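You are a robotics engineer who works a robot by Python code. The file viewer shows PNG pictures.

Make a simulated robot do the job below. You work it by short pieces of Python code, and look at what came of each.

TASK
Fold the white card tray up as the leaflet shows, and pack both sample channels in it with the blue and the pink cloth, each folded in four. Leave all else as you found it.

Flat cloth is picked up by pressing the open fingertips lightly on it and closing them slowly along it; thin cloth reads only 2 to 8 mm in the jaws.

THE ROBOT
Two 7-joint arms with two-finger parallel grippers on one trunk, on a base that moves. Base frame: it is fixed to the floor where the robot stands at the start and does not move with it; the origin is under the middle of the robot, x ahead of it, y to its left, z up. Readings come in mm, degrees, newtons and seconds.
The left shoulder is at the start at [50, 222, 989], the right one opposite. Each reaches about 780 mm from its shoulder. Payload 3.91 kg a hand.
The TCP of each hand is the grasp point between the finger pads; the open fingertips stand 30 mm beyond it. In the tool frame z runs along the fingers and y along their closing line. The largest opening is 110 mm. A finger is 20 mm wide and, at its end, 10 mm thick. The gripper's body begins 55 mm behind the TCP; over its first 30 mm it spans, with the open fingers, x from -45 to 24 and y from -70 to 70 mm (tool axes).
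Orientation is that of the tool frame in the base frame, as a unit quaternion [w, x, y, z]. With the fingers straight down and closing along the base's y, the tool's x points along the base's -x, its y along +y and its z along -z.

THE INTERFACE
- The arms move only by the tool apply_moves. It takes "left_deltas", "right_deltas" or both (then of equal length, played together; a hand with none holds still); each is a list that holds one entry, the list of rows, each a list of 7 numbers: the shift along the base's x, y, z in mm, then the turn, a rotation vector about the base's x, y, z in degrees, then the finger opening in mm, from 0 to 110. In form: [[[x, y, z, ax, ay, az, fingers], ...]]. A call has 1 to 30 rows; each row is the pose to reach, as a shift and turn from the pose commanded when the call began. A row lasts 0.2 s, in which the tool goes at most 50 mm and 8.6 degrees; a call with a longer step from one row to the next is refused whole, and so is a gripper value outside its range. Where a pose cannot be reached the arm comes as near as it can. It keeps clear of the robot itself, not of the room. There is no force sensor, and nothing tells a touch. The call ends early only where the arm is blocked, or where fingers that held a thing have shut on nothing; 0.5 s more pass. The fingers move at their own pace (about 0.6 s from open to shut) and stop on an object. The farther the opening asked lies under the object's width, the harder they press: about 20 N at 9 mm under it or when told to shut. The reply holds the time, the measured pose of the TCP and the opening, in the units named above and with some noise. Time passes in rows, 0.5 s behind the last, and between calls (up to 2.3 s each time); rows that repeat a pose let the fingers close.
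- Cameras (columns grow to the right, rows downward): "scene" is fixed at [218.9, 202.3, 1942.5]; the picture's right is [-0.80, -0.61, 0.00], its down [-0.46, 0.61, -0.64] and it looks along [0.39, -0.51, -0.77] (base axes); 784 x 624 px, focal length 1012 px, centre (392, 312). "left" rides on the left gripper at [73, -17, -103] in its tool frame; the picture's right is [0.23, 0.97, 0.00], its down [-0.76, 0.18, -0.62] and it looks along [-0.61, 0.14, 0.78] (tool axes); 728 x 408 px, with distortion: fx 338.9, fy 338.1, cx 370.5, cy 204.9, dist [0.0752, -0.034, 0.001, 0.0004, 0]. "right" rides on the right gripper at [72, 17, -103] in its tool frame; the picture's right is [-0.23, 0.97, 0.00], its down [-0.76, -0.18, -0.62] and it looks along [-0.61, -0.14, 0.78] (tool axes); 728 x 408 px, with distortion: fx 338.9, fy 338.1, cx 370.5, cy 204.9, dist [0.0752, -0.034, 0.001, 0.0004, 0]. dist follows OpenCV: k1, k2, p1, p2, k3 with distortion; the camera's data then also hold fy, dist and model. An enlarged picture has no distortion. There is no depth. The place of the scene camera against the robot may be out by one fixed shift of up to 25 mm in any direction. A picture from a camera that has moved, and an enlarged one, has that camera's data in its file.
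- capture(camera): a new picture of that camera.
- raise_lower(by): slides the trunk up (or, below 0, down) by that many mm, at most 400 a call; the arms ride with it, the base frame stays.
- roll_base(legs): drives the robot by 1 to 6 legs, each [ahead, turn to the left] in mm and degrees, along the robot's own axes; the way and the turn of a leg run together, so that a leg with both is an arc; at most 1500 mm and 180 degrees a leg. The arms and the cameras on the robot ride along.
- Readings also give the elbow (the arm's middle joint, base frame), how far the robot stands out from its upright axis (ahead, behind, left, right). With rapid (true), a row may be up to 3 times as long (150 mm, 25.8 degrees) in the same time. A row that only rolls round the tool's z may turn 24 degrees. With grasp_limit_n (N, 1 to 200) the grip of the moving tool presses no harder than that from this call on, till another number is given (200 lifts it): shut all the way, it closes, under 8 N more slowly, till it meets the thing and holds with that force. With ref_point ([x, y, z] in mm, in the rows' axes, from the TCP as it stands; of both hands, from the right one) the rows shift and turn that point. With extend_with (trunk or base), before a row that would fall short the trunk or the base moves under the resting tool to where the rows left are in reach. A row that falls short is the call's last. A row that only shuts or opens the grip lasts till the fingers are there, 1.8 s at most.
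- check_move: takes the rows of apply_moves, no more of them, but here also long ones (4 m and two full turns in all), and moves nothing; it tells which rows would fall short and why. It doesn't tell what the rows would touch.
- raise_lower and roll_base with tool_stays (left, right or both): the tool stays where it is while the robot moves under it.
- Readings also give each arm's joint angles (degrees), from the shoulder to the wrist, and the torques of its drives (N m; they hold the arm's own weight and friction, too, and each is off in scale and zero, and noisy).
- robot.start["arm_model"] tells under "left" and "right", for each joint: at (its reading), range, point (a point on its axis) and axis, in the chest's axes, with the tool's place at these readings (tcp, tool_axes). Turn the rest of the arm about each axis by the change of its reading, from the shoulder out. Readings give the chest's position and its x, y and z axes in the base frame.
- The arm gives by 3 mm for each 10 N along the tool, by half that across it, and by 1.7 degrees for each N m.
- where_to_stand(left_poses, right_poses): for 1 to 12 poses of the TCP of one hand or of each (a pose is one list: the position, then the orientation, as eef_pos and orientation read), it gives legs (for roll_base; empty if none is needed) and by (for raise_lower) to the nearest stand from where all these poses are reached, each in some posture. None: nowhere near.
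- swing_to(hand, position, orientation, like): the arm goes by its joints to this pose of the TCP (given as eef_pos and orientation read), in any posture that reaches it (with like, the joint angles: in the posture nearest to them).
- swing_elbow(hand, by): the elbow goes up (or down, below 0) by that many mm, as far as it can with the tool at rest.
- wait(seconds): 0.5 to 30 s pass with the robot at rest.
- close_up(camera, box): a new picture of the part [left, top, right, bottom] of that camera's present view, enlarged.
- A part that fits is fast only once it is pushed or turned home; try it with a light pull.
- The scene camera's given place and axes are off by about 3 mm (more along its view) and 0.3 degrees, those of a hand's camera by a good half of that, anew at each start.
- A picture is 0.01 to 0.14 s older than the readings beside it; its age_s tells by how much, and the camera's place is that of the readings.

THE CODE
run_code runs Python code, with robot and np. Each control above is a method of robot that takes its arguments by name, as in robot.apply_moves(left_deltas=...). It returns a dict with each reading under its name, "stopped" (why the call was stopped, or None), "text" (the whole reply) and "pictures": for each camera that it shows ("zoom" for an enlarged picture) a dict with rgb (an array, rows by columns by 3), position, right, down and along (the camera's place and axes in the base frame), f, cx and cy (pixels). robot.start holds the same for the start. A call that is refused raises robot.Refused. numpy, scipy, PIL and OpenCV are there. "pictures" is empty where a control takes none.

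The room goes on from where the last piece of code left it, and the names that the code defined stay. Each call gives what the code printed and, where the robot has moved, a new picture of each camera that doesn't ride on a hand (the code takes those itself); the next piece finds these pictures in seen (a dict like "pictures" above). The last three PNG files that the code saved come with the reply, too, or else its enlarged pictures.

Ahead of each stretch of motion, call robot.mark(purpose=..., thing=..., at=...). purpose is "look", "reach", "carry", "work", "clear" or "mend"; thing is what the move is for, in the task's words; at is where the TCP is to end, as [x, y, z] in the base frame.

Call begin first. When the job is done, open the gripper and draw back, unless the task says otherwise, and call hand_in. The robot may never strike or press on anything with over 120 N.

Request:
begin()

```text
The code runs in /workdir/runs/start0.
clock: 0.0
left_eef_pos: [401.6, -31.2, 988.3]
left_orientation: [-0.002, 0.003, 1.0, 0.0]
left_finger_gap: 109.8
left_joint angles: [118.9, 7.1, -90.8, 80.3, 118.2, -97.3, 74.6]
left_joint torques: [10.95, 2.2, 5.52, -2.17, -0.12, 0.0, -0.05]
left_elbow: [311.0, 239.0, 1133.0]
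right_eef_pos: [271.9, -377.8, 1005.4]
right_orientation: [0.0, 0.0, 1.0, 0.0]
right_finger_gap: 109.8
right_joint angles: [23.3, 127.7, -2.9, 116.8, 131.6, -93.8, 19.3]
right_joint torques: [2.47, 8.53, 5.11, -3.88, -0.13, 0.05, 0.02]
right_elbow: [-3.0, -458.0, 1163.0]
trunk travel left (down, up): [-231.0, 252.0]
robot x, y, heading: [1.1, -3.3, 0.0]
stands out: [450.0, 290.0, 290.0, 530.0]
chest position: [-0.0, 0.0, 988.8]
chest axes: [[1.0, 0.0, 0.0], [0.0, 1.0, 0.0], [0.0, 0.0, 1.0]]
at 0 s; pictures: scene
```

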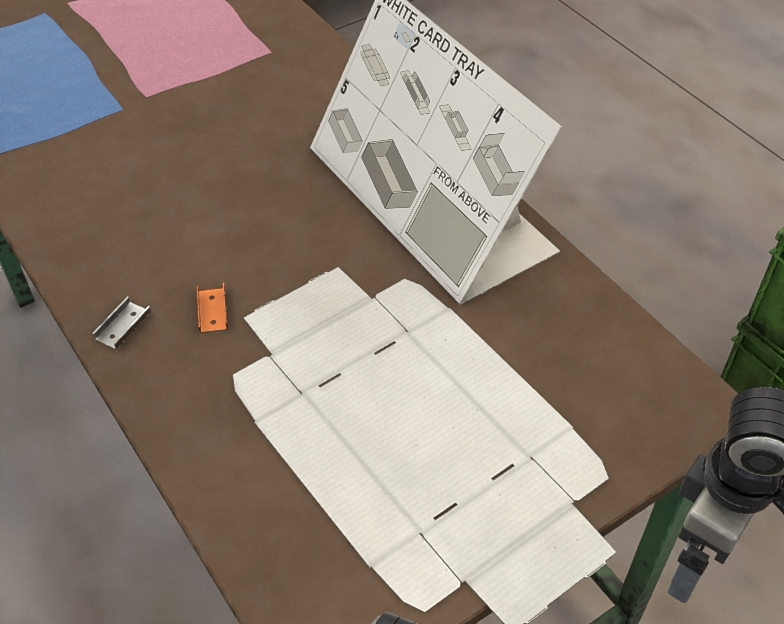

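```python
from PIL import Image
import cv2, json
print(robot.start.keys())
for k,v in robot.start.items():
    if k not in('pictures','text'): print(k,v)
p=robot.start['pictures']['scene']
print({k:v for k,v in p.items() if k!='rgb'})
def save(p,name):
    Image.fromarray(p['rgb']).save(name)
r=robot.close_up(camera='scene',box=[300,0,580,310]); save(r['pictures']['zoom'],'leaf.png')
r=robot.close_up(camera='scene',box=[320,0,480,160]); save(r['pictures']['zoom'],'leaf1.png')
r=robot.close_up(camera='scene',box=[380,80,560,300]); save(r['pictures']['zoom'],'leaf2.png')
```

```text
dict_keys(['stopped', 'text', 'clock', 'left_eef_pos', 'left_orientation', 'left_finger_gap', 'left_joint angles', 'left_joint torques', 'left_elbow', 'right_eef_pos', 'right_orientation', 'right_finger_gap', 'right_joint angles', 'right_joint torques', 'right_elbow', 'trunk travel left (down, up)', 'robot x, y, heading', 'stands out', 'chest position', 'chest axes', 'pictures', 'arm_model'])
stopped None
clock 0.0
left_eef_pos [401.6, -31.2, 988.3]
left_orientation [-0.002, 0.003, 1.0, 0.0]
left_finger_gap 109.8
left_joint angles [118.9, 7.1, -90.8, 80.3, 118.2, -97.3, 74.6]
left_joint torques [10.95, 2.2, 5.52, -2.17, -0.12, 0.0, -0.05]
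left_elbow [311.0, 239.0, 1133.0]
right_eef_pos [271.9, -377.8, 1005.4]
right_orientation [0.0, 0.0, 1.0, 0.0]
right_finger_gap 109.8
right_joint angles [23.3, 127.7, -2.9, 116.8, 131.6, -93.8, 19.3]
right_joint torques [2.47, 8.53, 5.11, -3.88, -0.13, 0.05, 0.02]
right_elbow [-3.0, -458.0, 1163.0]
trunk travel left (down, up) [-231.0, 252.0]
robot x, y, heading [1.1, -3.3, 0.0]
stands out [450.0, 290.0, 290.0, 530.0]
chest position [-0.0, 0.0, 988.8]
chest axes [[1.0, 0.0, 0.0], [0.0, 1.0, 0.0], [0.0, 0.0, 1.0]]
arm_model {'left': {'at': [118.92, 7.06, -90.85, 80.32, 118.16, -97.28, 74.62], 'range': [[-66.0, 170.0], [-23.0, 147.0], [-147.0, 147.0], [2.0, 144.0], [-164.0, 164.0], [-115.0, 115.0], [-172.0, 172.0]], 'point': [[50.0, 157.8, 0.0], [50.0, 222.2, 0.0], [127.6, 233.2, 42.8], [310.8, 238.9, 143.8], [351.4, 156.5, 164.7], [402.2, -31.1, 189.5], [402.0, -31.1, 134.5]], 'axis': [[0.0, -1.0, 0.0], [-0.4836, 0.0, 0.8753], [-0.8687, -0.1228, -0.4799], [0.4819, 0.0147, -0.8761], [-0.2591, 0.9575, -0.1265], [-0.9654, -0.2608, 0.0033], [0.0032, 0.0006, 1.0]], 'slides': [False, False, False, False, False, False, False], 'tcp': [401.6, -31.2, -0.5], 'tool_axes': [[-1.0, 0.0046, 0.0032], [0.0046, 1.0, -0.0006], [-0.0032, -0.0006, -1.0]]}, 'right': {'at': [23.31, 127.69, -2.9, 116.84, 131.63, -93.83, 19.27], 'range': [[-66.0, 170.0], [-23.0, 147.0], [-147.0, 147.0], [2.0, 144.0], [-164.0, 164.0], [-115.0, 115.0], [-172.0, 172.0]], 'point': [[50.0, -157.8, 0.0], [50.0, -222.2, 0.0], [28.4, -292.9, 50.1], [-3.3, -458.4, 174.3], [87.6, -442.4, 193.6], [272.0, -377.8, 206.6], [272.0, -377.8, 151.6]], 'axis': [[0.0, -1.0, 0.0], [-0.9184, 0.0, -0.3957], [-0.2419, -0.7913, 0.5615], [-0.2663, 0.6106, 0.7458], [0.9417, 0.3297, 0.0662], [0.3305, -0.9438, -0.0001], [-0.0006, -0.0001, -1.0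]], 'slides': [False, False, False, False, False, False, False], 'tcp': [271.9, -377.8, 16.6], 'tool_axes': [[-1.0, -0.0004, 0.0006], [-0.0004, 1.0, -0.0001], [-0.0006, -0.0001, -1.0]]}}
{'position': array([ 218.9,  202.3, 1942.5]), 'right': array([-0.795 , -0.6066,  0.    ]), 'down': array([-0.4643,  0.6084, -0.6436]), 'along': array([ 0.3904, -0.5117, -0.7654]), 'f': 1012.2, 'cx': 392.0, 'cy': 312.0, 'age_s': 0.058}
at 0 s; pictures: leaf.png, leaf1.png, leaf2.png
```

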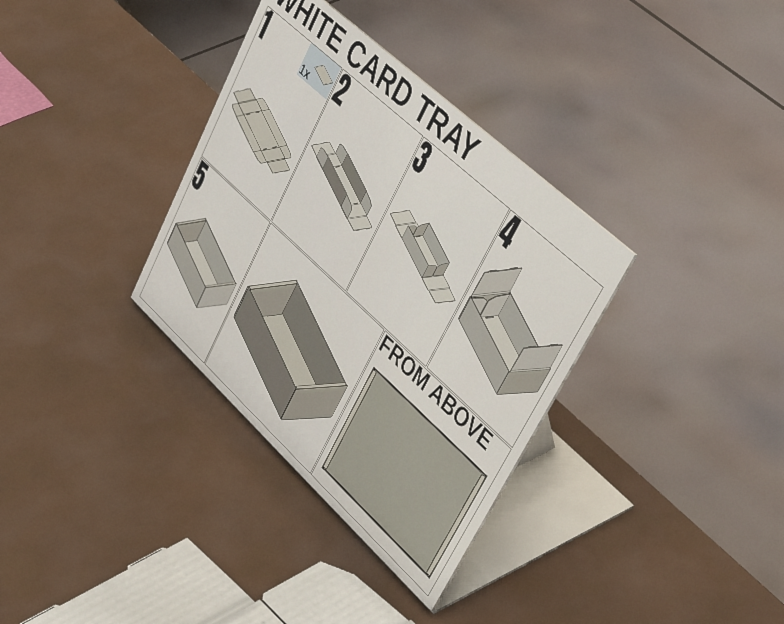

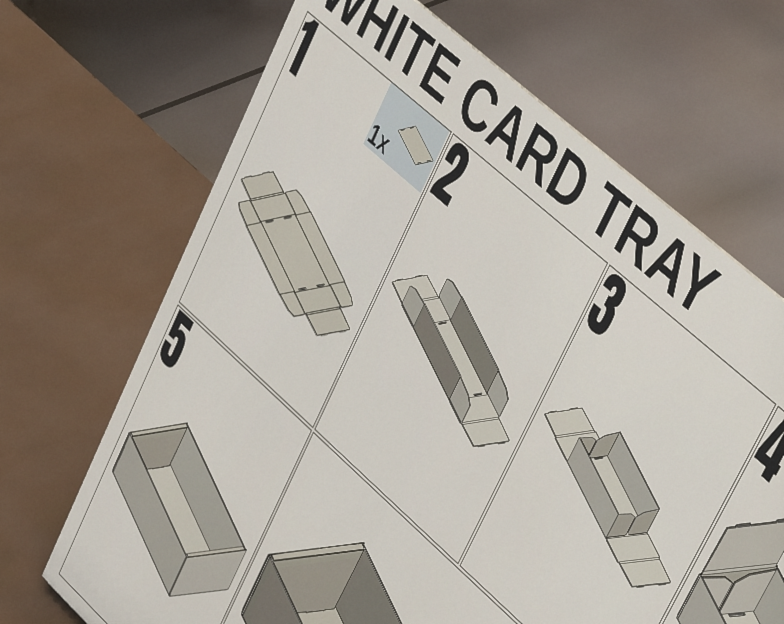

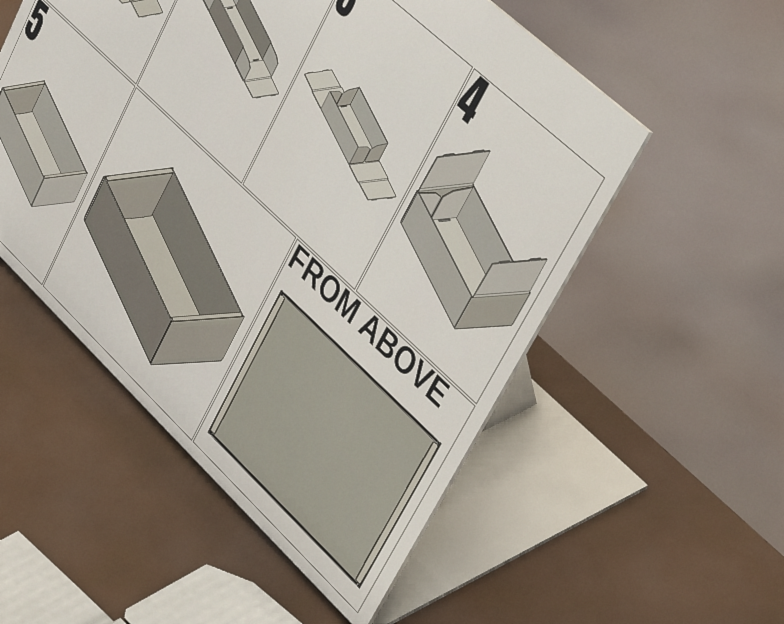

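```python
r=robot.close_up(camera='scene',box=[220,250,630,624]); save(r['pictures']['zoom'],'blank.png')
pl=robot.capture(camera='left')['pictures']['left']; save(pl,'l.png')
pr=robot.capture(camera='right')['pictures']['right']; save(pr,'r.png')
print({k:v for k,v in pl.items() if k!='rgb'})
print({k:v for k,v in pr.items() if k!='rgb'})
```

```text
{'position': array([ 329.7,  -47.7, 1092.2]), 'right': array([-2.225e-01,  9.750e-01, -7.000e-04]), 'down': array([0.7636, 0.1746, 0.6215]), 'along': array([ 0.6061,  0.1378, -0.7833]), 'f': 338.9, 'cx': 370.5, 'cy': 204.9, 'fy': 338.1, 'dist': array([ 0.0752, -0.034 ,  0.001 ,  0.0004,  0.    ]), 'model': 'radial', 'age_s': 0.023}
{'position': array([ 200. , -361.8, 1109.1]), 'right': array([ 2.271e-01,  9.738e-01, -4.000e-04]), 'down': array([ 0.7609, -0.1773,  0.6242]), 'along': array([ 0.6078, -0.142 , -0.7813]), 'f': 338.9, 'cx': 370.5, 'cy': 204.9, 'fy': 338.1, 'dist': array([ 0.0752, -0.034 ,  0.001 ,  0.0004,  0.    ]), 'model': 'radial', 'age_s': 0.038}
at 0 s; pictures: blank.png, l.png, r.png
```

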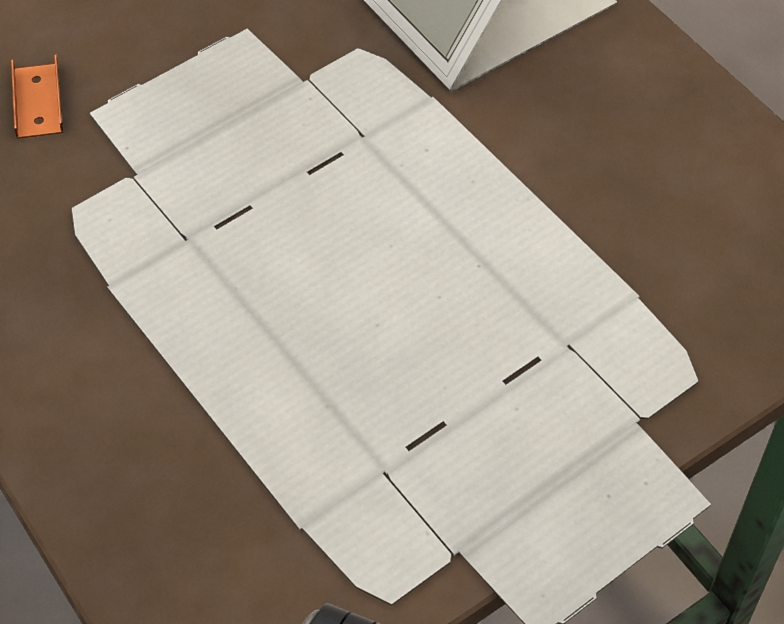

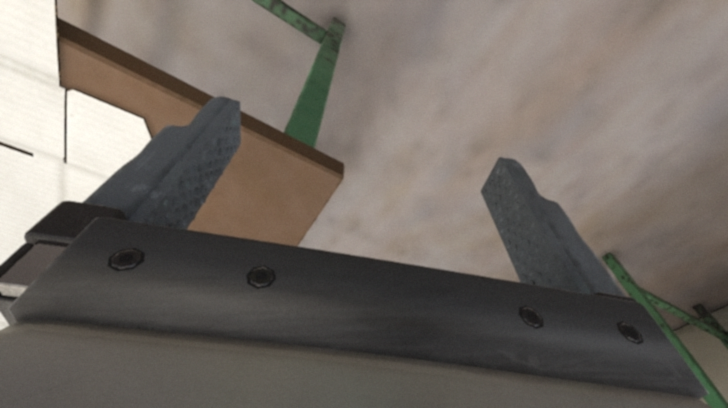

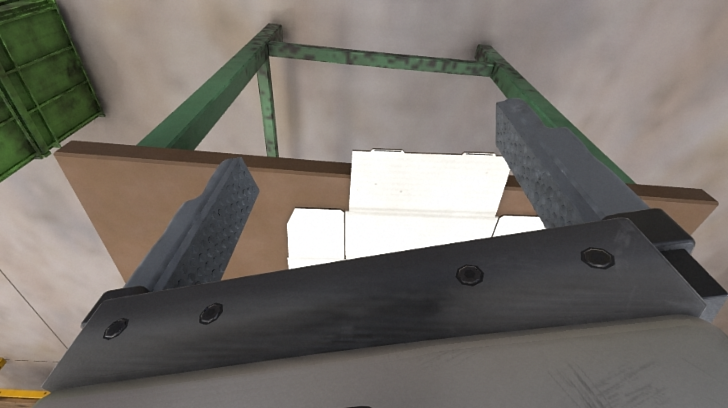

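```python
def ray(p,u,v):
    if 'dist' in p and p.get('dist') is not None:
        K=np.array([[p['f'],0,p['cx']],[0,p['fy'],p['cy']],[0,0,1]])
        xy=cv2.undistortPoints(np.array([[[u,v]]],float),K,np.array(p['dist'],float))[0,0]
        x,y=xy
    else:
        x=(u-p['cx'])/p['f']; y=(v-p['cy'])/p.get('fy',p['f'])
    d=np.array(p['along'])+x*np.array(p['right'])+y*np.array(p['down'])
    return np.array(p['position'],float), d/np.linalg.norm(d)
def onz(p,u,v,z):
    o,d=ray(p,u,v); return o+d*(z-o[2])/d[2]
def proj(p,P):
    P=np.array(P,float)-p['position']
    x=P@p['right']/(P@p['along']); y=P@p['down']/(P@p['along'])
    if 'dist' in p and p.get('dist') is not None:
        k1,k2,p1,p2,k3=p['dist']; r2=x*x+y*y; c=1+k1*r2+k2*r2*r2+k3*r2**3
        x,y=x*c+2*p1*x*y+p2*(r2+2*x*x), y*c+p1*(r2+2*y*y)+2*p2*x*y
    return np.array([p['cx']+p['f']*x,p['cy']+p.get('fy',p['f'])*y])
def tri(*obs):
    A=np.zeros((3,3));b=np.zeros(3);rs=[]
    for p,u,v in obs:
        o,d=ray(p,u,v);M=np.eye(3)-np.outer(d,d);A+=M;b+=M@o;rs.append((o,M))
    X=np.linalg.solve(A,b)
    return X,[round(float(np.linalg.norm(M@(X-o))),1) for o,M in rs]
ps=robot.capture(camera='scene')['pictures']['scene']
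zr=robot.close_up(camera='right',box=[270,120,560,283])['pictures']['zoom']; save(zr,'zr.png')
zl=robot.close_up(camera='left',box=[0,0,360,204])['pictures']['zoom']; save(zl,'zl.png')
zs=robot.close_up(camera='scene',box=[440,400,720,624])['pictures']['zoom']; save(zs,'zs.png')
print({k:v for k,v in zr.items() if k!='rgb'},zr['rgb'].shape)
print(tri((ps,615,551),(pr,352,151)))
print(tri((ps,607,478),(pr,288,222)))
```

```text
{'position': array([ 200. , -361.8, 1109.1]), 'right': array([ 2.271e-01,  9.738e-01, -4.000e-04]), 'down': array([ 0.7609, -0.1773,  0.6242]), 'along': array([ 0.6078, -0.142 , -0.7813]), 'f': 852.2, 'cx': 256.0, 'cy': 212.9, 'age_s': 0.038} (409, 728, 3)
(array([ 350.07723274, -412.71197126,  824.5335641 ]), [3.9, 3.9])
(array([ 404.16289456, -489.34108428,  844.13621452]), [8.3, 8.3])
at 0 s; pictures: zr.png, zl.png, zs.png
```

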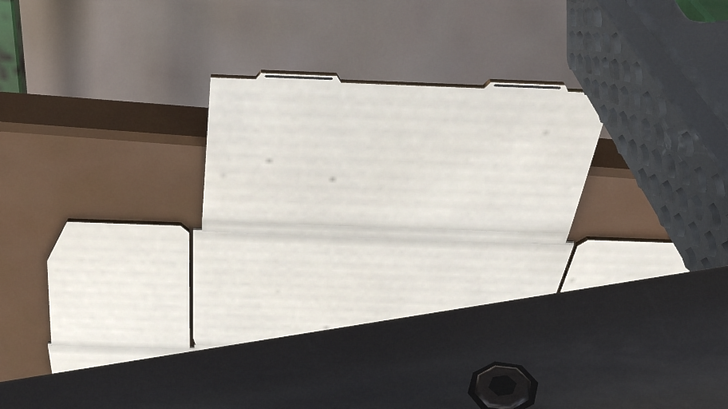

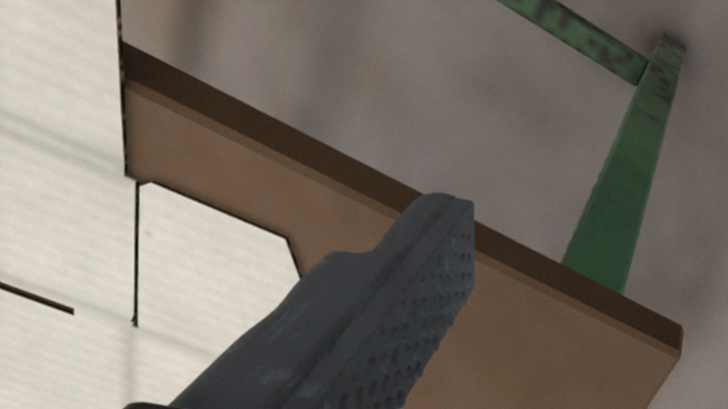

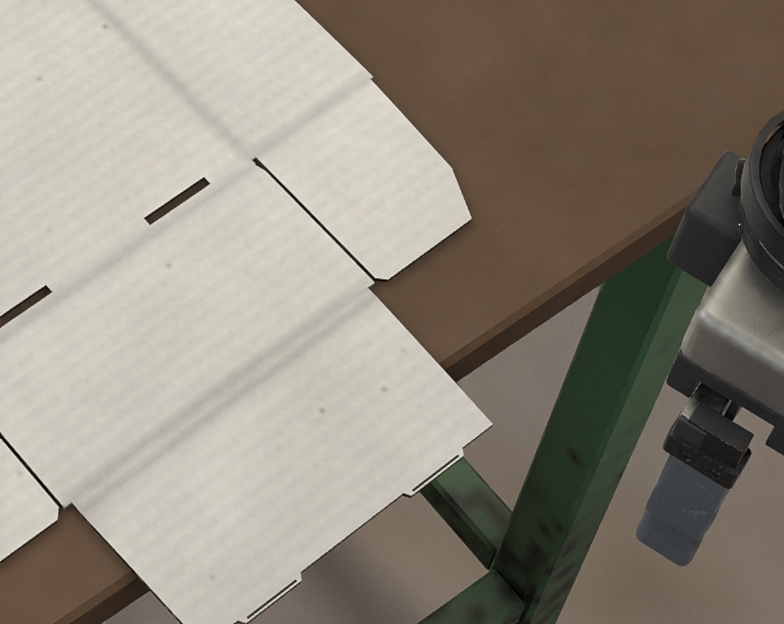

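```python
zs2=robot.close_up(camera='scene',box=[340,480,520,624])['pictures']['zoom']; save(zs2,'zs2.png')
zr2=robot.close_up(camera='right',box=[440,130,740-12,292])['pictures']['zoom']; save(zr2,'zr2.png')
zs3=robot.close_up(camera='scene',box=[620,380,784,624])['pictures']['zoom']; save(zs3,'zs3.png')
```

```text
at 0 s; pictures: zs2.png, zr2.png, zs3.png
```

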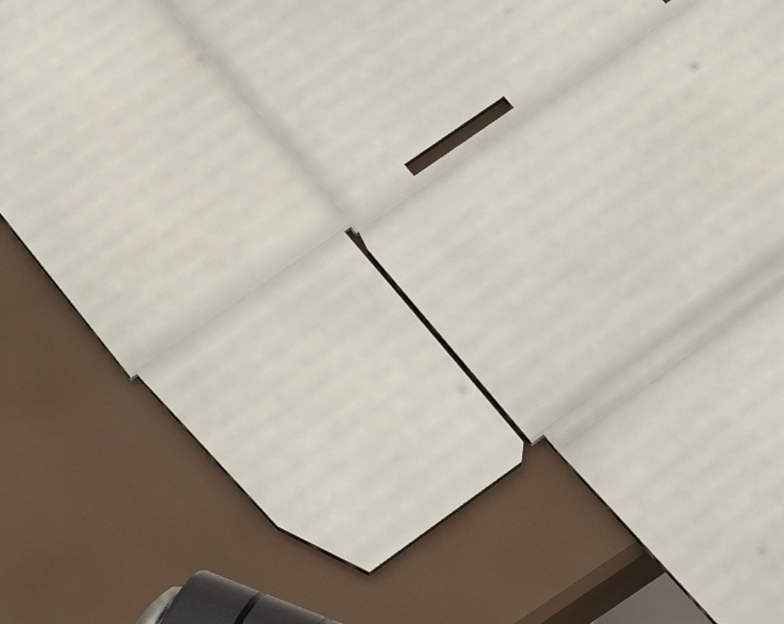

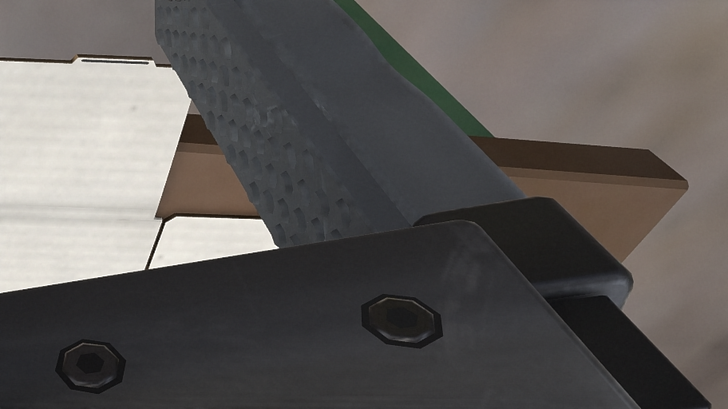

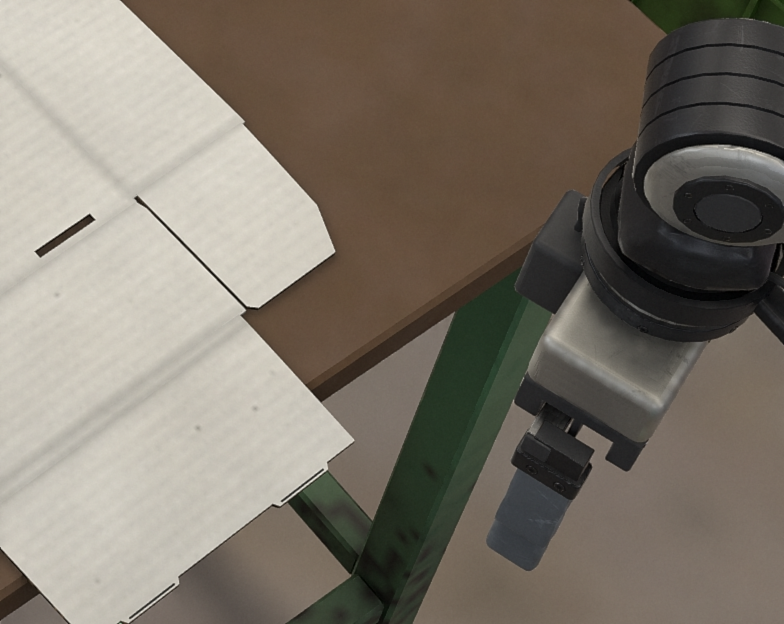

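```python
from scipy.optimize import least_squares
from scipy.spatial.transform import Rotation as Rot
obs=[ [(zs,492,426),(zr,211,76)], [(zs,471,218),(zr,67,222)], [(zs,452,168),(zr,48,260)], [(zs,387,280),(zr,181,225)],
 [(zs,255,159),(zr,192,346)], [(zs,322,410),(zr,332,179)], [(zs,384,389),(zr,269,160)], [(zs,212,577),(zr,546,132)],
 [(zs2,369,572),(zl,287,238)], [(zs2,522,462),(zl,150,182),(zr,588,239)], [(zs2,347,230),(zl,135,324)], [(zs2,410,170),(zl,73,312)], [(zs2,462,388),(zl,148,233)]]
def adj(p,sh,rv):
    q=dict(p); R=Rot.from_rotvec(np.radians(rv)).as_matrix()
    q['position']=np.array(p['position'])+sh
    for k in('right','down','along'): q[k]=R@np.array(p[k])
    return q
def which(p): return 0 if (p is zs or p is zs2) else (1 if p is zr else 2)
def res(x):
    z=x[0]; cam=x[1:19].reshape(3,6); P=x[19:].reshape(-1,2); r=[]
    for ob,xy in zip(obs,P):
        for p,u,v in ob:
            c=cam[which(p)]
            r+=list((proj(adj(p,c[:3],c[3:]),[*xy,z])-[u,v])/1.5)
    r+=list(cam[0,:3]/14)+list(cam[0,3:]/0.25)
    for i in(1,2): r+=list(cam[i,:3]/1.3)+list(cam[i,3:]/0.2)
    return r
x0=np.r_[830,np.zeros(18),np.concatenate([onz(*o[0],830)[:2] for o in obs])]
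s=least_squares(res,x0); print(s.x[0],s.x[1:19].reshape(3,6).round(2),s.x[19:].reshape(-1,2).round(1),s.cost)
print(np.sqrt(np.diag(np.linalg.inv(s.jac.T@s.jac)))[:7])
SC=s.x[1:7].copy(); ZC=s.x[0]
def S(p): return adj(p,SC[:3],SC[3:])
print(proj(S(zs3),[271.9-10,-377.8+60,975.4]),proj(S(zs3),[271.9+10,-377.8+60,975.4]))
```

```text
799.8620217740826 [[ 1.487e+01 -1.370e+00 -6.920e+00 -2.000e-02 -9.000e-02  6.000e-02]
 [-8.600e-01  1.600e-01  2.100e-01  1.000e-02  3.000e-02 -4.000e-02]
 [ 7.300e-01 -1.500e-01 -1.500e-01  8.000e-02 -4.000e-02  1.300e-01]] [[ 365.  -419.3]
 [ 424.5 -505.4]
 [ 444.9 -523.4]
 [ 438.6 -453.9]
 [ 520.6 -471.8]
 [ 428.2 -380.3]
 [ 411.7 -405.6]
 [ 424.5 -285.9]
 [ 505.8 -215.8]
 [ 491.1 -267.5]
 [ 571.1 -295.1]
 [ 568.4 -321.6]
 [ 516.9 -275.2]] 5.647362124050049
[2.63756391 5.00986298 5.08541349 6.99315939 0.22179124 0.2256411
 0.17410203]
[533.86406994 570.29821018] [487.68852545 540.98274361]
at 0 s; pictures: none, as the robot has not moved
```

```python
def topview(p,z,x0,x1,y0,y1,res=1.0,grid=50):
    # image: up = +x, left=+y
    xs=np.arange(x1,x0,-res); ys=np.arange(y1,y0,-res)
    Y,X=np.meshgrid(ys,xs)
    P=np.stack([X,Y,np.full_like(X,z,dtype=float)],-1)-p['position']
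    w=P@p['along']; x=P@p['right']/w; y=P@p['down']/w
    if p.get('dist') is not None:
        k1,k2,p1,p2,k3=p['dist']; r2=x*x+y*y; c=1+k1*r2+k2*r2*r2
        bad=r2>2.2
        x,y=x*c+2*p1*x*y+p2*(r2+2*x*x), y*c+p1*(r2+2*y*y)+2*p2*x*y
        x[bad]=99
    u=p['cx']+p['f']*x; v=p['cy']+p.get('fy',p['f'])*y
    u[w<0]=-10
    im=cv2.remap(p['rgb'],u.astype('f4'),v.astype('f4'),cv2.INTER_CUBIC)
    if grid:
        for gx in np.arange(np.ceil(x0/grid)*grid,x1,grid):
            r=int((x1-gx)/res); im[r,::4]=(255,255,0); cv2.putText(im,str(int(gx)),(2,r-2),0,0.35,(255,255,0),1)
        for gy in np.arange(np.ceil(y0/grid)*grid,y1,grid):
            c=int((y1-gy)/res); 
            if c<im.shape[1]: im[::4,c]=(255,255,0); cv2.putText(im,str(int(gy)),(c+2,10),0,0.35,(255,255,0),1)
    return im
Image.fromarray(topview(S(ps),800,200,1900,-1200,100,1.6,100)).save('top.png')
zb=robot.close_up(camera='scene',box=[220,250,630,624])['pictures']['zoom']
Image.fromarray(topview(S(zb),800,300,1100,-750,-150,0.8,50)).save('top2.png')
```

```text
Traceback (most recent call last):
  File "code6", line 25, in <module>
    Image.fromarray(topview(S(zb),800,300,1100,-750,-150,0.8,50)).save('top2.png')
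                    ~~~~~~~^^^^^^^^^^^^^^^^^^^^^^^^^^^^^^^^^^^^^
  File "code6", line 18, in topview
    r=int((x1-gx)/res); im[r,::4]=(255,255,0); cv2.putText(im,str(int(gx)),(2,r-2),0,0.35,(255,255,0),1)
                        ~~^^^^^^^
IndexError: index 1000 is out of bounds for axis 0 with size 1000
at 0 s; pictures: top.png
```

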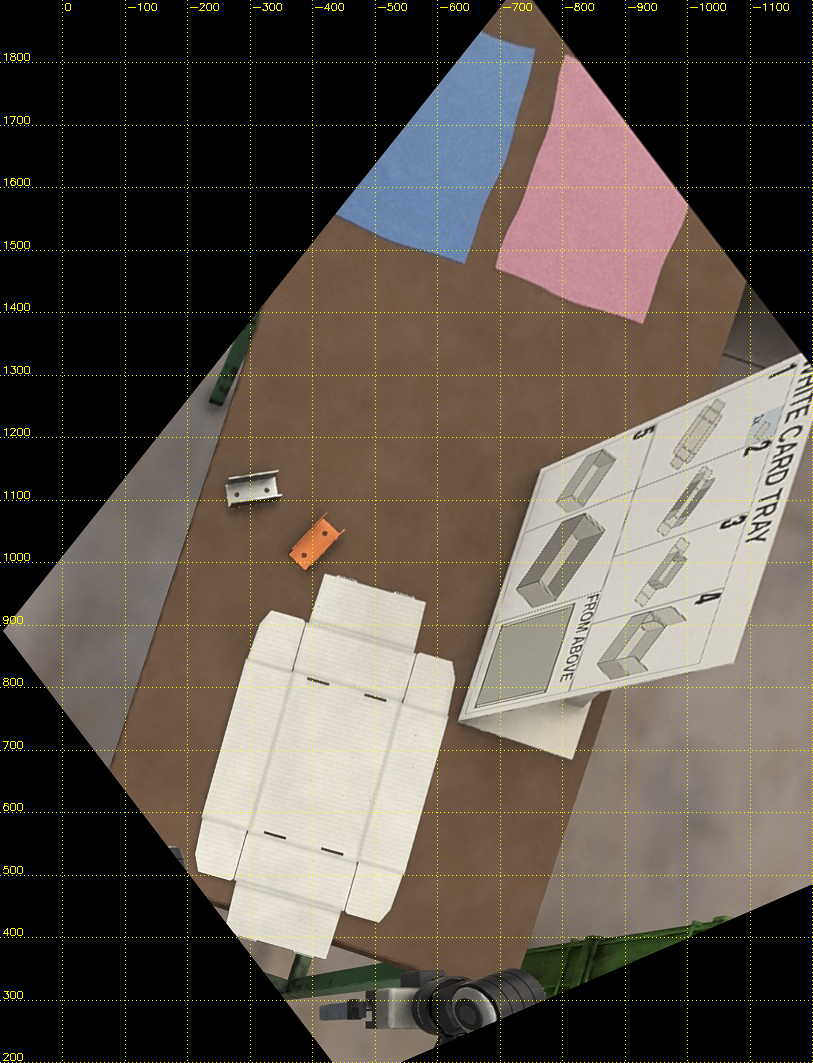

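```python
def topview(p,z,x0,x1,y0,y1,res=1.0,grid=50,org=(0,0),ang=0):
    # image: up = +x(local), left=+y(local)
    xs=np.arange(x1,x0,-res); ys=np.arange(y1,y0,-res)
    Y,X=np.meshgrid(ys,xs)
    c,s_=np.cos(np.radians(ang)),np.sin(np.radians(ang))
    X,Y=org[0]+c*X-s_*Y, org[1]+s_*X+c*Y
    P=np.stack([X,Y,np.full_like(X,z,dtype=float)],-1)-p['position']
    w=P@p['along']; x=P@p['right']/w; y=P@p['down']/w
    if p.get('dist') is not None:
        k1,k2,p1,p2,k3=p['dist']; r2=x*x+y*y; c=1+k1*r2+k2*r2*r2
        bad=r2>2.2
        x,y=x*c+2*p1*x*y+p2*(r2+2*x*x), y*c+p1*(r2+2*y*y)+2*p2*x*y
        x[bad]=99
    u=p['cx']+p['f']*x; v=p['cy']+p.get('fy',p['f'])*y
    u[w<0]=-10
    im=cv2.remap(p['rgb'],u.astype('f4'),v.astype('f4'),cv2.INTER_CUBIC)
    if grid:
        for gx in np.arange(np.ceil(x0/grid)*grid,x1,grid):
            r=int((x1-gx)/res)
            if r<im.shape[0]: im[r,::6]=(255,0,0); cv2.putText(im,str(int(gx)),(2,r-2),0,0.35,(255,255,0),1)
        for gy in np.arange(np.ceil(y0/grid)*grid,y1,grid):
            c=int((y1-gy)/res)
            if c<im.shape[1]: im[::6,c]=(255,0,0); cv2.putText(im,str(int(gy)),(c+2,10),0,0.35,(255,255,0),1)
    return im
zf=robot.close_up(camera='scene',box=[225,255,465,446])['pictures']['zoom']; save(zf,'zf.png')
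zc=robot.close_up(camera='scene',box=[80,250,250,385])['pictures']['zoom']; save(zc,'zc.png')
for nm,p,u,v in [('root -y near',zs,255,159),('root +y near',zs2,347,230),('root +y far',zb,186,239),('root -y far',zb,362,135)]:
    print(nm,onz(S(p),u,v,800).round(1))
R4=np.array([onz(S(p),u,v,800)[:2] for p,u,v in [(zs,255,159),(zs2,347,230),(zb,186,239),(zb,362,135)]])
C0=R4.mean(0); d=(R4[2]+R4[3]-R4[0]-R4[1])/2; A0=np.degrees(np.arctan2(d[1],d[0])); print(C0,A0,np.linalg.norm(d),np.linalg.norm(R4[0]-R4[1]),np.linalg.norm(R4[2]-R4[3]))
Image.fromarray(topview(S(zb),800,-320,320,-200,200,0.55,20,C0,A0)).save('top2.png')
```

```text
root -y near [ 520.8 -471.7  800. ]
root +y near [ 571.2 -294.9  800. ]
root +y far [ 826.1 -367.3  800. ]
root -y far [ 777.1 -543.5  800. ]
[ 673.80731122 -419.36769633] -15.74622066768794 265.53773751380527 183.85485271093467 182.92901199312928
at 0 s; pictures: zf.png, zc.png, top2.png
```

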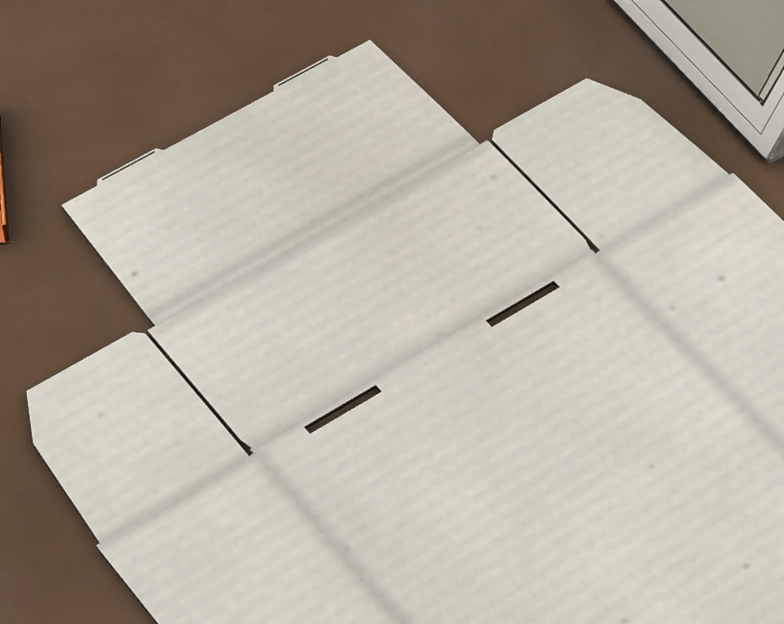

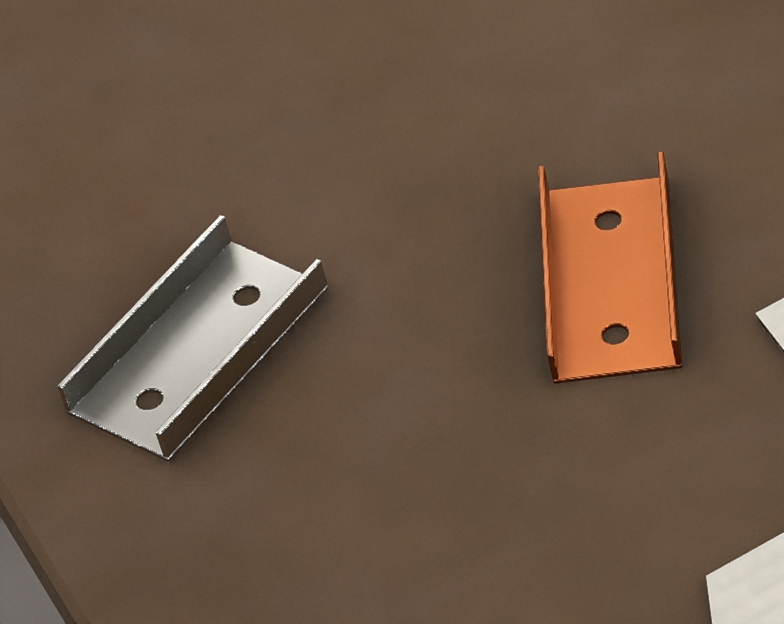

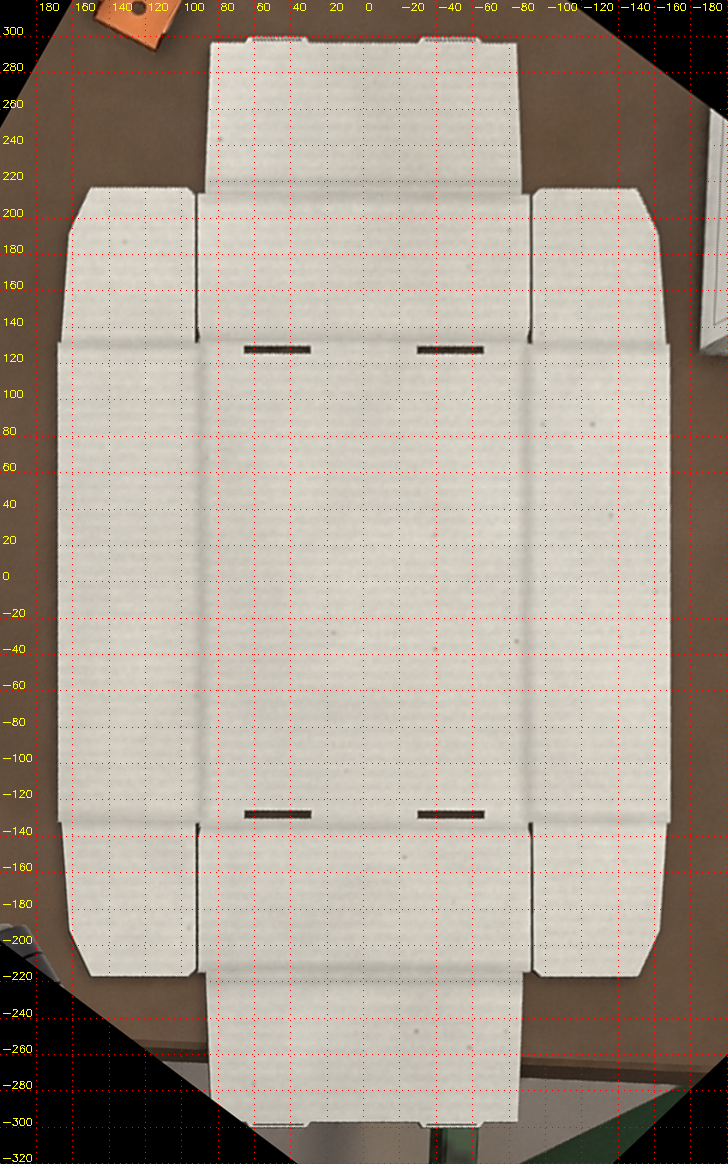

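```python
P=S(ps)
e1=onz(S(zs),690,192,798); e2=onz(S(zs),442,362,798); e3=onz(S(zs2),642,545,798); e4=onz(S(zs2),520,620,798)
print('end edge',e1,e2,e3,e4)
f1=onz(P,30,280,798); f2=onz(P,238,620,798); print('front',f1,f2,np.degrees(np.arctan2(*(f1-f2)[[1,0]])))
print('end via right cam',onz(pr,58,151,798),onz(pr,716,203,798),'left',onz(pl,343,176,798),onz(pl,62,38,798))
print('back',onz(P,530,205,798),onz(P,720,378,798),onz(P,305,0,798))
print('crate',tri((P,748,320),(pr,104,113)),onz(P,725,372,0),onz(pr,104,113,0),onz(pr,0,180,0))
print('legs',onz(pr,275,27,0),onz(pr,482,48,0),onz(pl,338,22,0),onz(P,28,305,0))
z=robot.close_up(camera='right',box=[150,130,330,231])['pictures']['zoom']; save(z,'f1.png')
z=robot.close_up(camera='right',box=[450,80,630,181])['pictures']['zoom']; save(z,'f2.png')
z=robot.close_up(camera='scene',box=[0,0,300,200])['pictures']['zoom']; save(z,'cl.png'); zcl=z
```

```text
end edge [ 350.41097647 -580.8264342   798.        ] [ 398.14971074 -433.90453329  798.        ] [ 451.69142183 -268.28186547  798.        ] [ 465.93649062 -230.68445609  798.        ]
front [1290.21786496 -278.48362036  798.        ] [674.03555494 -76.40893636 798.        ] -18.156710425926462
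end via right cam [ 302.27455754 -709.40331472  798.        ] [526.76333336 -40.30801168 798.        ] left [526.31055438 -32.28290466 798.        ] [ 449.10184523 -265.79977111  798.        ]
back [ 777.25366269 -874.4856658   798.        ] [ 380.96847813 -741.74750258  798.        ] [ 1446.67715807 -1098.96364604   798.        ]
crate (array([  399.26271048, -1028.68147634,   490.12411519]), [94.5, 94.5]) [  482.5892971  -1426.55983244     0.        ] [  474.81380195 -1343.01562729     0.        ] [  622.36574421 -1910.15352399     0.        ]
legs [ 3.53297203e+02 -6.83048991e+02 -2.27373675e-13] [548.07207014 -98.6070459    0.        ] [546.48386649 -93.80193553   0.        ] [1968.46100842 -556.40920659    0.        ]
at 0 s; pictures: f1.png, f2.png, cl.png
```

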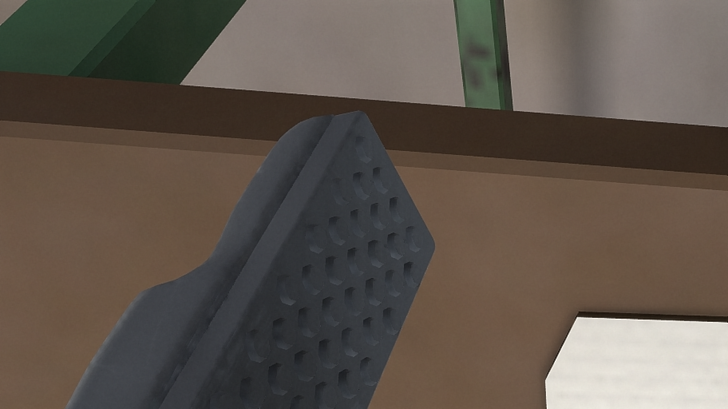

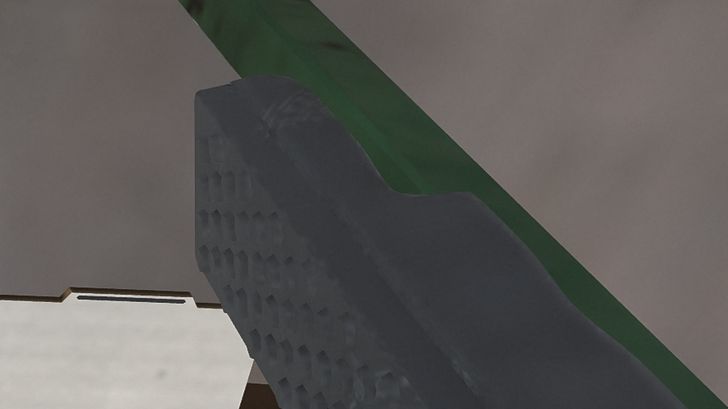

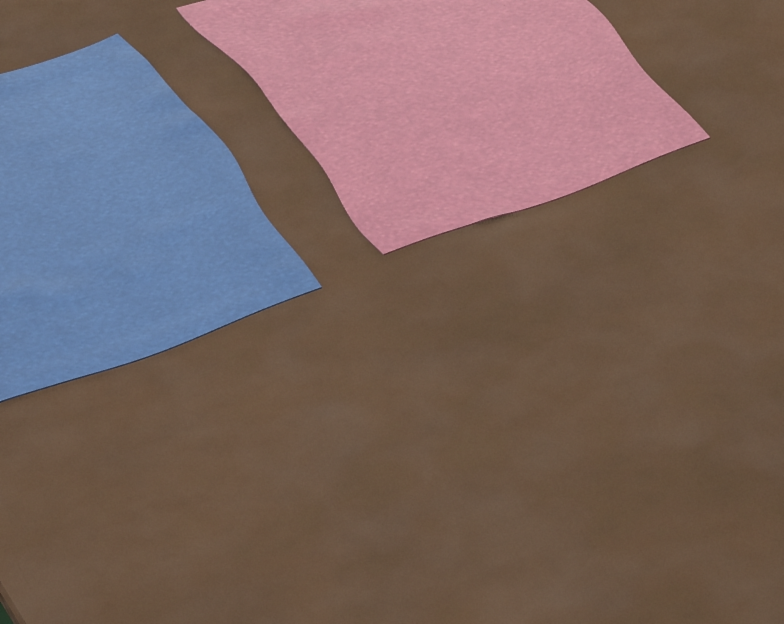

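```python
from scipy.spatial.transform import Slerp
TA=-18.2; TO=np.array([416.0,-369.0,0.0])
RT=Rot.from_euler('z',TA,degrees=True)
ZT=798.0   # table top (to refine)
def W(a,b,h=0): return TO+RT.apply([a,b,0])+[0,0,ZT+h]
def T(p): 
    q=RT.inv().apply(np.array(p,float)-TO); q[...,2]-=ZT; return q
for n,p in [('e1',e1),('e2',e2),('e3',e3),('e4',e4),('f1',f1),('f2',f2),('C0',[*C0,800]),('rob',[0,0,0]),('leafcorner',onz(P,462,303,798)),('leafcorner2',onz(P,311,149,798))]: print(n,T(p).round(1))
def q2R(q): return Rot.from_quat([q[1],q[2],q[3],q[0]])
def R2q(R): q=R.as_quat(); return [q[3],q[0],q[1],q[2]]
def ori(z,x):
    "tool orientation from finger direction z and rough tool-x direction, both in the table frame"
    z=np.array(z,float); z/=np.linalg.norm(z); x=np.array(x,float); x=x-z*(x@z); x/=np.linalg.norm(x)
    return RT*Rot.from_matrix(np.c_[x,np.cross(z,x),z])
def oo(yaw,tilt=0,roll=0):
    "fingers tilted by tilt from straight down toward heading yaw (table frame); roll about the fingers; roll 0: camera on the rear/upper side"
    R0=Rot.from_matrix(np.diag([-1.,1,-1]))
    return RT*Rot.from_euler('z',yaw,degrees=True)*Rot.from_euler('y',-tilt,degrees=True)*R0*Rot.from_euler('z',roll,degrees=True)
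print(oo(0,45).apply([1,0,0]),oo(0,45).apply([0,0,1]))
AM=robot.start['arm_model']
def fk(hand,q,full=False):
    m=AM[hand]; R=np.eye(3); t=np.zeros(3); pts=[]
    for i in range(7):
        p=np.array(m['point'][i]); ax=np.array(m['axis'][i]); ax=ax/np.linalg.norm(ax)
        pts.append(R@p+t)
        Ri=Rot.from_rotvec(ax*np.radians(q[i]-m['at'][i])).as_matrix()
        t=t+R@(p-Ri@p); R=R@Ri
    pos=R@np.array(m['tcp'])+t; Ro=R@np.array(m['tool_axes']).T
    return (pos,Ro,pts) if full else (pos,Ro)
last=dict(robot.start)
def chest(r=None):
    r=r or last; return np.array(r['chest position'],float),np.array(r['chest axes'],float).T
def ik(hand,pos,R,q0=None,ch=None,w=0.02):
    cp,cR=ch or chest(); p=cR.T@(np.array(pos)-cp); Rm=cR.T@R.as_matrix()
    rg=np.array(AM[hand]['range']); q0=np.clip(np.array(q0 if q0 is not None else last[hand+'_joint angles'],float),rg[:,0]+2.1,rg[:,1]-2.1)
    def f(q):
        a,b=fk(hand,q); return np.r_[a-p,200*Rot.from_matrix(b@Rm.T).as_rotvec(),w*(q-q0)]
    s=least_squares(f,q0,bounds=(rg[:,0]+2,rg[:,1]-2),max_nfev=60)
    return s.x,float(np.linalg.norm(s.fun[:6]))
print(fk('left',AM['left']['at']))
print(robot.start['text'])
```

```text
e1 [   3.9 -221.7   -0. ]
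e2 [  3.3 -67.2  -0. ]
e3 [  2.4 106.8  -0. ]
e4 [  4.2 147.   -0. ]
f1 [802.2 359.   -0. ]
f2 [153.7 358.5  -0. ]
C0 [260.6  32.7   2. ]
rob [-510.4  220.6 -798. ]
leafcorner [ 396.5 -151.6   -0. ]
leafcorner2 [ 817.8 -147.5   -0. ]
[-0.67173168  0.22085414 -0.70710678] [ 0.67173168 -0.22085414 -0.70710678]
(array([401.6, -31.2,  -0.5]), array([[-1.0e+00,  4.6e-03, -3.2e-03],
       [ 4.6e-03,  1.0e+00, -6.0e-04],
       [ 3.2e-03, -6.0e-04, -1.0e+00]]))
clock: 0.0
left_eef_pos: [401.6, -31.2, 988.3]
left_orientation: [-0.002, 0.003, 1.0, 0.0]
left_finger_gap: 109.8
left_joint angles: [118.9, 7.1, -90.8, 80.3, 118.2, -97.3, 74.6]
left_joint torques: [10.95, 2.2, 5.52, -2.17, -0.12, 0.0, -0.05]
left_elbow: [311.0, 239.0, 1133.0]
right_eef_pos: [271.9, -377.8, 1005.4]
right_orientation: [0.0, 0.0, 1.0, 0.0]
right_finger_gap: 109.8
right_joint angles: [23.3, 127.7, -2.9, 116.8, 131.6, -93.8, 19.3]
right_joint torques: [2.47, 8.53, 5.11, -3.88, -0.13, 0.05, 0.02]
right_elbow: [-3.0, -458.0, 1163.0]
trunk travel left (down, up): [-231.0, 252.0]
robot x, y, heading: [1.1, -3.3, 0.0]
stands out: [450.0, 290.0, 290.0, 530.0]
chest position: [-0.0, 0.0, 988.8]
chest axes: [[1.0, 0.0, 0.0], [0.0, 1.0, 0.0], [0.0, 0.0, 1.0]]
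at 0 s; pictures: none, as the robot has not moved
```

```python
def mkchest(a,b,hd,z=989):
    p=W(a,b); p[2]=z
    return p,Rot.from_euler('z',TA+hd,degrees=True).as_matrix()
def tcp_from_tip(tip,R,off=(0,0,30)): return np.array(tip)-R.apply(off)
for cz in (989,1060):
  ch=mkchest(-392,228,-10,cz); print(cz)
  for hand,poses in [('right',[(W(230,0,0),oo(0,15)),(W(66,120,0),oo(0,15)),(W(-20,-5,-12),oo(90,45)),(W(50,100,45),oo(90,45)),(W(-10,-20,-12),oo(0,45)),(W(65,15,10),oo(0,0,90)),(W(65,15,10),oo(0,0,-90))]),
                   ('left',[(W(-20,305,-12),oo(-90,45)),(W(50,200,45),oo(-90,45)),(W(66,180,0),oo(0,15)),(W(-10,320,-12),oo(0,45)),(W(65,285,10),oo(0,0,90)),(W(65,285,10),oo(0,0,-90))])]:
    q=last[hand+'_joint angles']
    for tip,R in poses:
        q,e=ik(hand,tcp_from_tip(tip,R),R,q,ch); print(hand,T(tip).round(0),q.round(0),round(e,1))
```

```text
989
right [230.   0.  -0.] [-64. 145.  55.  87. 102. -45.  37.] 96.0
right [ 66. 120.  -0.] [-64. 145.  65. 114.  91. -55.  68.] 66.0
right [-20.  -5. -12.] [-64. 123.  46. 102. 150. -54. -88.] 0.1
right [ 50. 100.  45.] [-64. 144.  54.  92. 159. -51. -79.] 0.0
right [-10. -20. -12.] [-37. 145.   2. 142. 162.  39. -27.] 49.1
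right [65. 15. 10.] [-64. 145.  62.  97. 110. -71. 134.] 28.8
right [65. 15. 10.] [-64. 104.  26. 142. 162.  42. 170.] 285.4
left [-20. 305. -12.] [ 88.  77. -99. 129. 111. -44. -41.] 0.0
left [ 50. 200.  45.] [ 96.  51. -95. 111. 113. -47. -28.] 0.0
left [ 66. 180.  -0.] [ 113.   16. -113.  100.   95.  -71.   92.] 0.0
left [-10. 320. -12.] [  79.   37.  -93.  142.   40. -112.  110.] 32.7
left [ 65. 285.  10.] [  81.   35.  -70.  101.   85. -105.  -16.] 0.0
left [ 65. 285.  10.] [  72.   32.  -59.  101.   78. -113.  163.] 0.0
1060
right [230.   0.  -0.] [-64. 145.  46.  91. 100. -35.  40.] 117.0
right [ 66. 120.  -0.] [-64. 145.  54. 117.  84. -43.  71.] 86.6
right [-20.  -5. -12.] [-59. 145.  14.  98.  13.  45.  51.] 0.0
right [ 50. 100.  45.] [-64. 145.  42.  97. -13.  39.  88.] 20.3
right [-10. -20. -12.] [-64. 139.  28. 138.  12. -58. 122.] 0.0
right [65. 15. 10.] [-64. 145.  51. 101. 107. -56. 135.] 45.7
right [65. 15. 10.] [-64. 106.  22. 137. 162.  35. 170.] 274.5
left [-20. 305. -12.] [  78.   74. -103.  124.  106.  -35.  -47.] 0.0
left [ 50. 200.  45.] [ 87.  50. -99. 110. 107. -39. -32.] 0.0
left [ 66. 180.  -0.] [  97.   17. -108.  100.   79.  -74.   95.] 0.0
left [-10. 320. -12.] [  80.   38. -115.  142.   21. -102.  120.] 10.1
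left [ 65. 285.  10.] [ 82.  37. -85. 102.  83. -91. -16.] 0.0
left [ 65. 285.  10.] [ 73.  36. -74. 102.  78. -98. 163.] 0.0
at 0 s; pictures: none, as the robot has not moved
```

```python
for cz in (989,1060):
  ch=mkchest(-392,228,-10,cz); print(cz)
  for hand,poses in [('right',[(W(230,0,0),oo(0,15)),(W(66,120,0),oo(0,15)),(W(-20,-5,-12),oo(90,45)),(W(50,100,45),oo(90,45)),(W(-10,-20,-12),oo(0,45)),(W(65,15,10),oo(0,0,90)),(W(65,15,10),oo(0,0,-90))])]:
   for q00 in ([100,30,100,80,-95,-80,-80],[100,30,100,80,85,80,100],[100,30,-80,80,-95,-80,-80]):
    q=q00
    for tip,R in poses:
        q,e=ik(hand,tcp_from_tip(tip,R),R,q,ch); print(hand,T(tip).round(0),q.round(0),round(e,1),fk(hand,q,True)[2][3].round(0))
    print()
```

```text
989
right [230.   0.  -0.] [ 108.  -21.  145.   39. -135.  -64.  -15.] 8.8 [ 323. -126.   72.]
right [ 66. 120.  -0.] [  95.  -21.  145.    4. -139. -102.    9.] 136.9 [ 332. -126.    7.]
right [-20.  -5. -12.] [ 123.  -16.  145.  102. -106.  -89. -163.] 0.0 [ 300. -149.  145.]
right [ 50. 100.  45.] [ 120.  -21.  145.   78.  -99. -101. -139.] 51.2 [ 303. -126.  125.]
right [-10. -20. -12.] [ 130.  -21.  145.  140.  -53.  -78. -138.] 76.4 [ 277. -126.  168.]
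right [65. 15. 10.] [ 117.  -21.  145.   58. -133.  -86.   63.] 80.6 [ 309. -126.  113.]
right [65. 15. 10.] [130. -21. 145. 108. -93. -65. 170.] 154.5 [ 277. -126.  167.]

right [230.   0.  -0.] [108. -21. 145.  39.  45.  64. 165.] 8.7 [ 323. -126.   72.]
right [ 66. 120.  -0.] [100. -21. 145.  17.  47.  97. 170.] 149.2 [ 331. -126.   31.]
right [-20.  -5. -12.] [123. -16. 145. 102.  74.  89.  17.] 0.0 [ 300. -149.  145.]
right [ 50. 100.  45.] [120. -21. 145.  78.  81. 101.  41.] 51.2 [ 303. -126.  125.]
right [-10. -20. -12.] [130. -21. 145. 140. 127.  78.  42.] 76.3 [ 277. -126.  168.]
right [65. 15. 10.] [130. -21. 145. 108.  87.  65. 170.] 154.4 [ 277. -126.  168.]
right [65. 15. 10.] [117. -21. 145.  58.  47.  86.  63.] 80.5 [ 309. -126.  113.]

right [230.   0.  -0.] [ 100.   11. -110.   46.  -76.   70. -157.] 0.1 [ 342. -262.   44.]
right [ 66. 120.  -0.] [ 111.   19. -111.  100.  -87.   68. -111.] 0.0 [ 321. -300.   97.]
right [-20.  -5. -12.] [ 120.   56. -145.  129. -126.   11. -170.] 122.8 [ 211. -462.   75.]
right [ 50. 100.  45.] [ 123.   27. -145.   92. -162.  -46. -110.] 47.1 [ 286. -349.  132.]
right [-10. -20. -12.] [ 128.   49. -145.  142. -147.   55.  -76.] 6.1 [ 221. -439.  113.]
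right [65. 15. 10.] [ 112.   28. -115.   88.  -70.   77.  -46.] 0.0 [ 304. -347.   95.]
right [65. 15. 10.] [ 135.   16. -145.  119.  -99.   38. -170.] 114.1 [ 267. -295.  192.]

1060
right [230.   0.  -0.] [ 101.  -21.  145.   39. -134.  -57.  -15.] 7.6 [ 330. -126.   36.]
right [ 66. 120.  -0.] [  86.  -21.  145.    4. -142.  -94.    8.] 135.6 [ 330. -126.  -37.]
right [-20.  -5. -12.] [ 112.  -16.  145.   98.  -99.  -85. -168.] 0.0 [ 325. -153.   92.]
right [ 50. 100.  45.] [ 110.  -21.  145.   77.  -96.  -96. -145.] 47.8 [ 320. -126.   82.]
right [-10. -20. -12.] [ 112.  -21.  145.  133.  -42.  -84. -140.] 78.6 [ 318. -126.   91.]
right [65. 15. 10.] [ 108.  -21.  145.   58. -130.  -78.   61.] 80.2 [ 323. -126.   74.]
right [65. 15. 10.] [119. -21. 145. 103. -87. -62. 170.] 143.1 [ 305. -126.  121.]

right [230.   0.  -0.] [101. -21. 145.  39.  46.  57. 165.] 7.6 [ 330. -126.   36.]
right [ 66. 120.  -0.] [ 91. -21. 145.  17.  46.  89. 170.] 146.8 [ 332. -126.  -14.]
right [-20.  -5. -12.] [112. -16. 145.  98.  81.  85.  12.] 0.0 [ 325. -153.   92.]
right [ 50. 100.  45.] [110. -21. 145.  77.  84.  96.  35.] 47.7 [ 320. -126.   82.]
right [-10. -20. -12.] [112. -21. 145. 133. 138.  84.  40.] 78.5 [ 318. -126.   91.]
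right [65. 15. 10.] [119. -21. 145. 103.  93.  62. 170.] 143.0 [ 305. -126.  121.]
right [65. 15. 10.] [108. -21. 145.  58.  50.  78.  61.] 80.2 [ 323. -126.   74.]

right [230.   0.  -0.] [  93.   11. -112.   45.  -79.   63. -156.] 0.1 [ 346. -259.    8.]
right [ 66. 120.  -0.] [ 102.   18. -114.   99.  -96.   64. -107.] 0.0 [ 335. -295.   53.]
right [-20.  -5. -12.] [ 101.   49. -145.   95. -162.  -40. -141.] 84.1 [ 254. -439.   21.]
right [ 50. 100.  45.] [ 113.   28. -145.   92. -162.  -39. -118.] 42.0 [ 303. -350.   92.]
right [-10. -20. -12.] [  74.   62. -103.  138. -162.   67.  -96.] 0.7 [ 198. -477.  -48.]
right [65. 15. 10.] [  77.   31.  -78.   88. -101.   95.  -44.] 0.0 [ 310. -357.  -55.]
right [65. 15. 10.] [ 124.   16. -145.  114. -105.   38. -170.] 97.2 [ 300. -295.  146.]
at 0 s; pictures: none, as the robot has not moved
```

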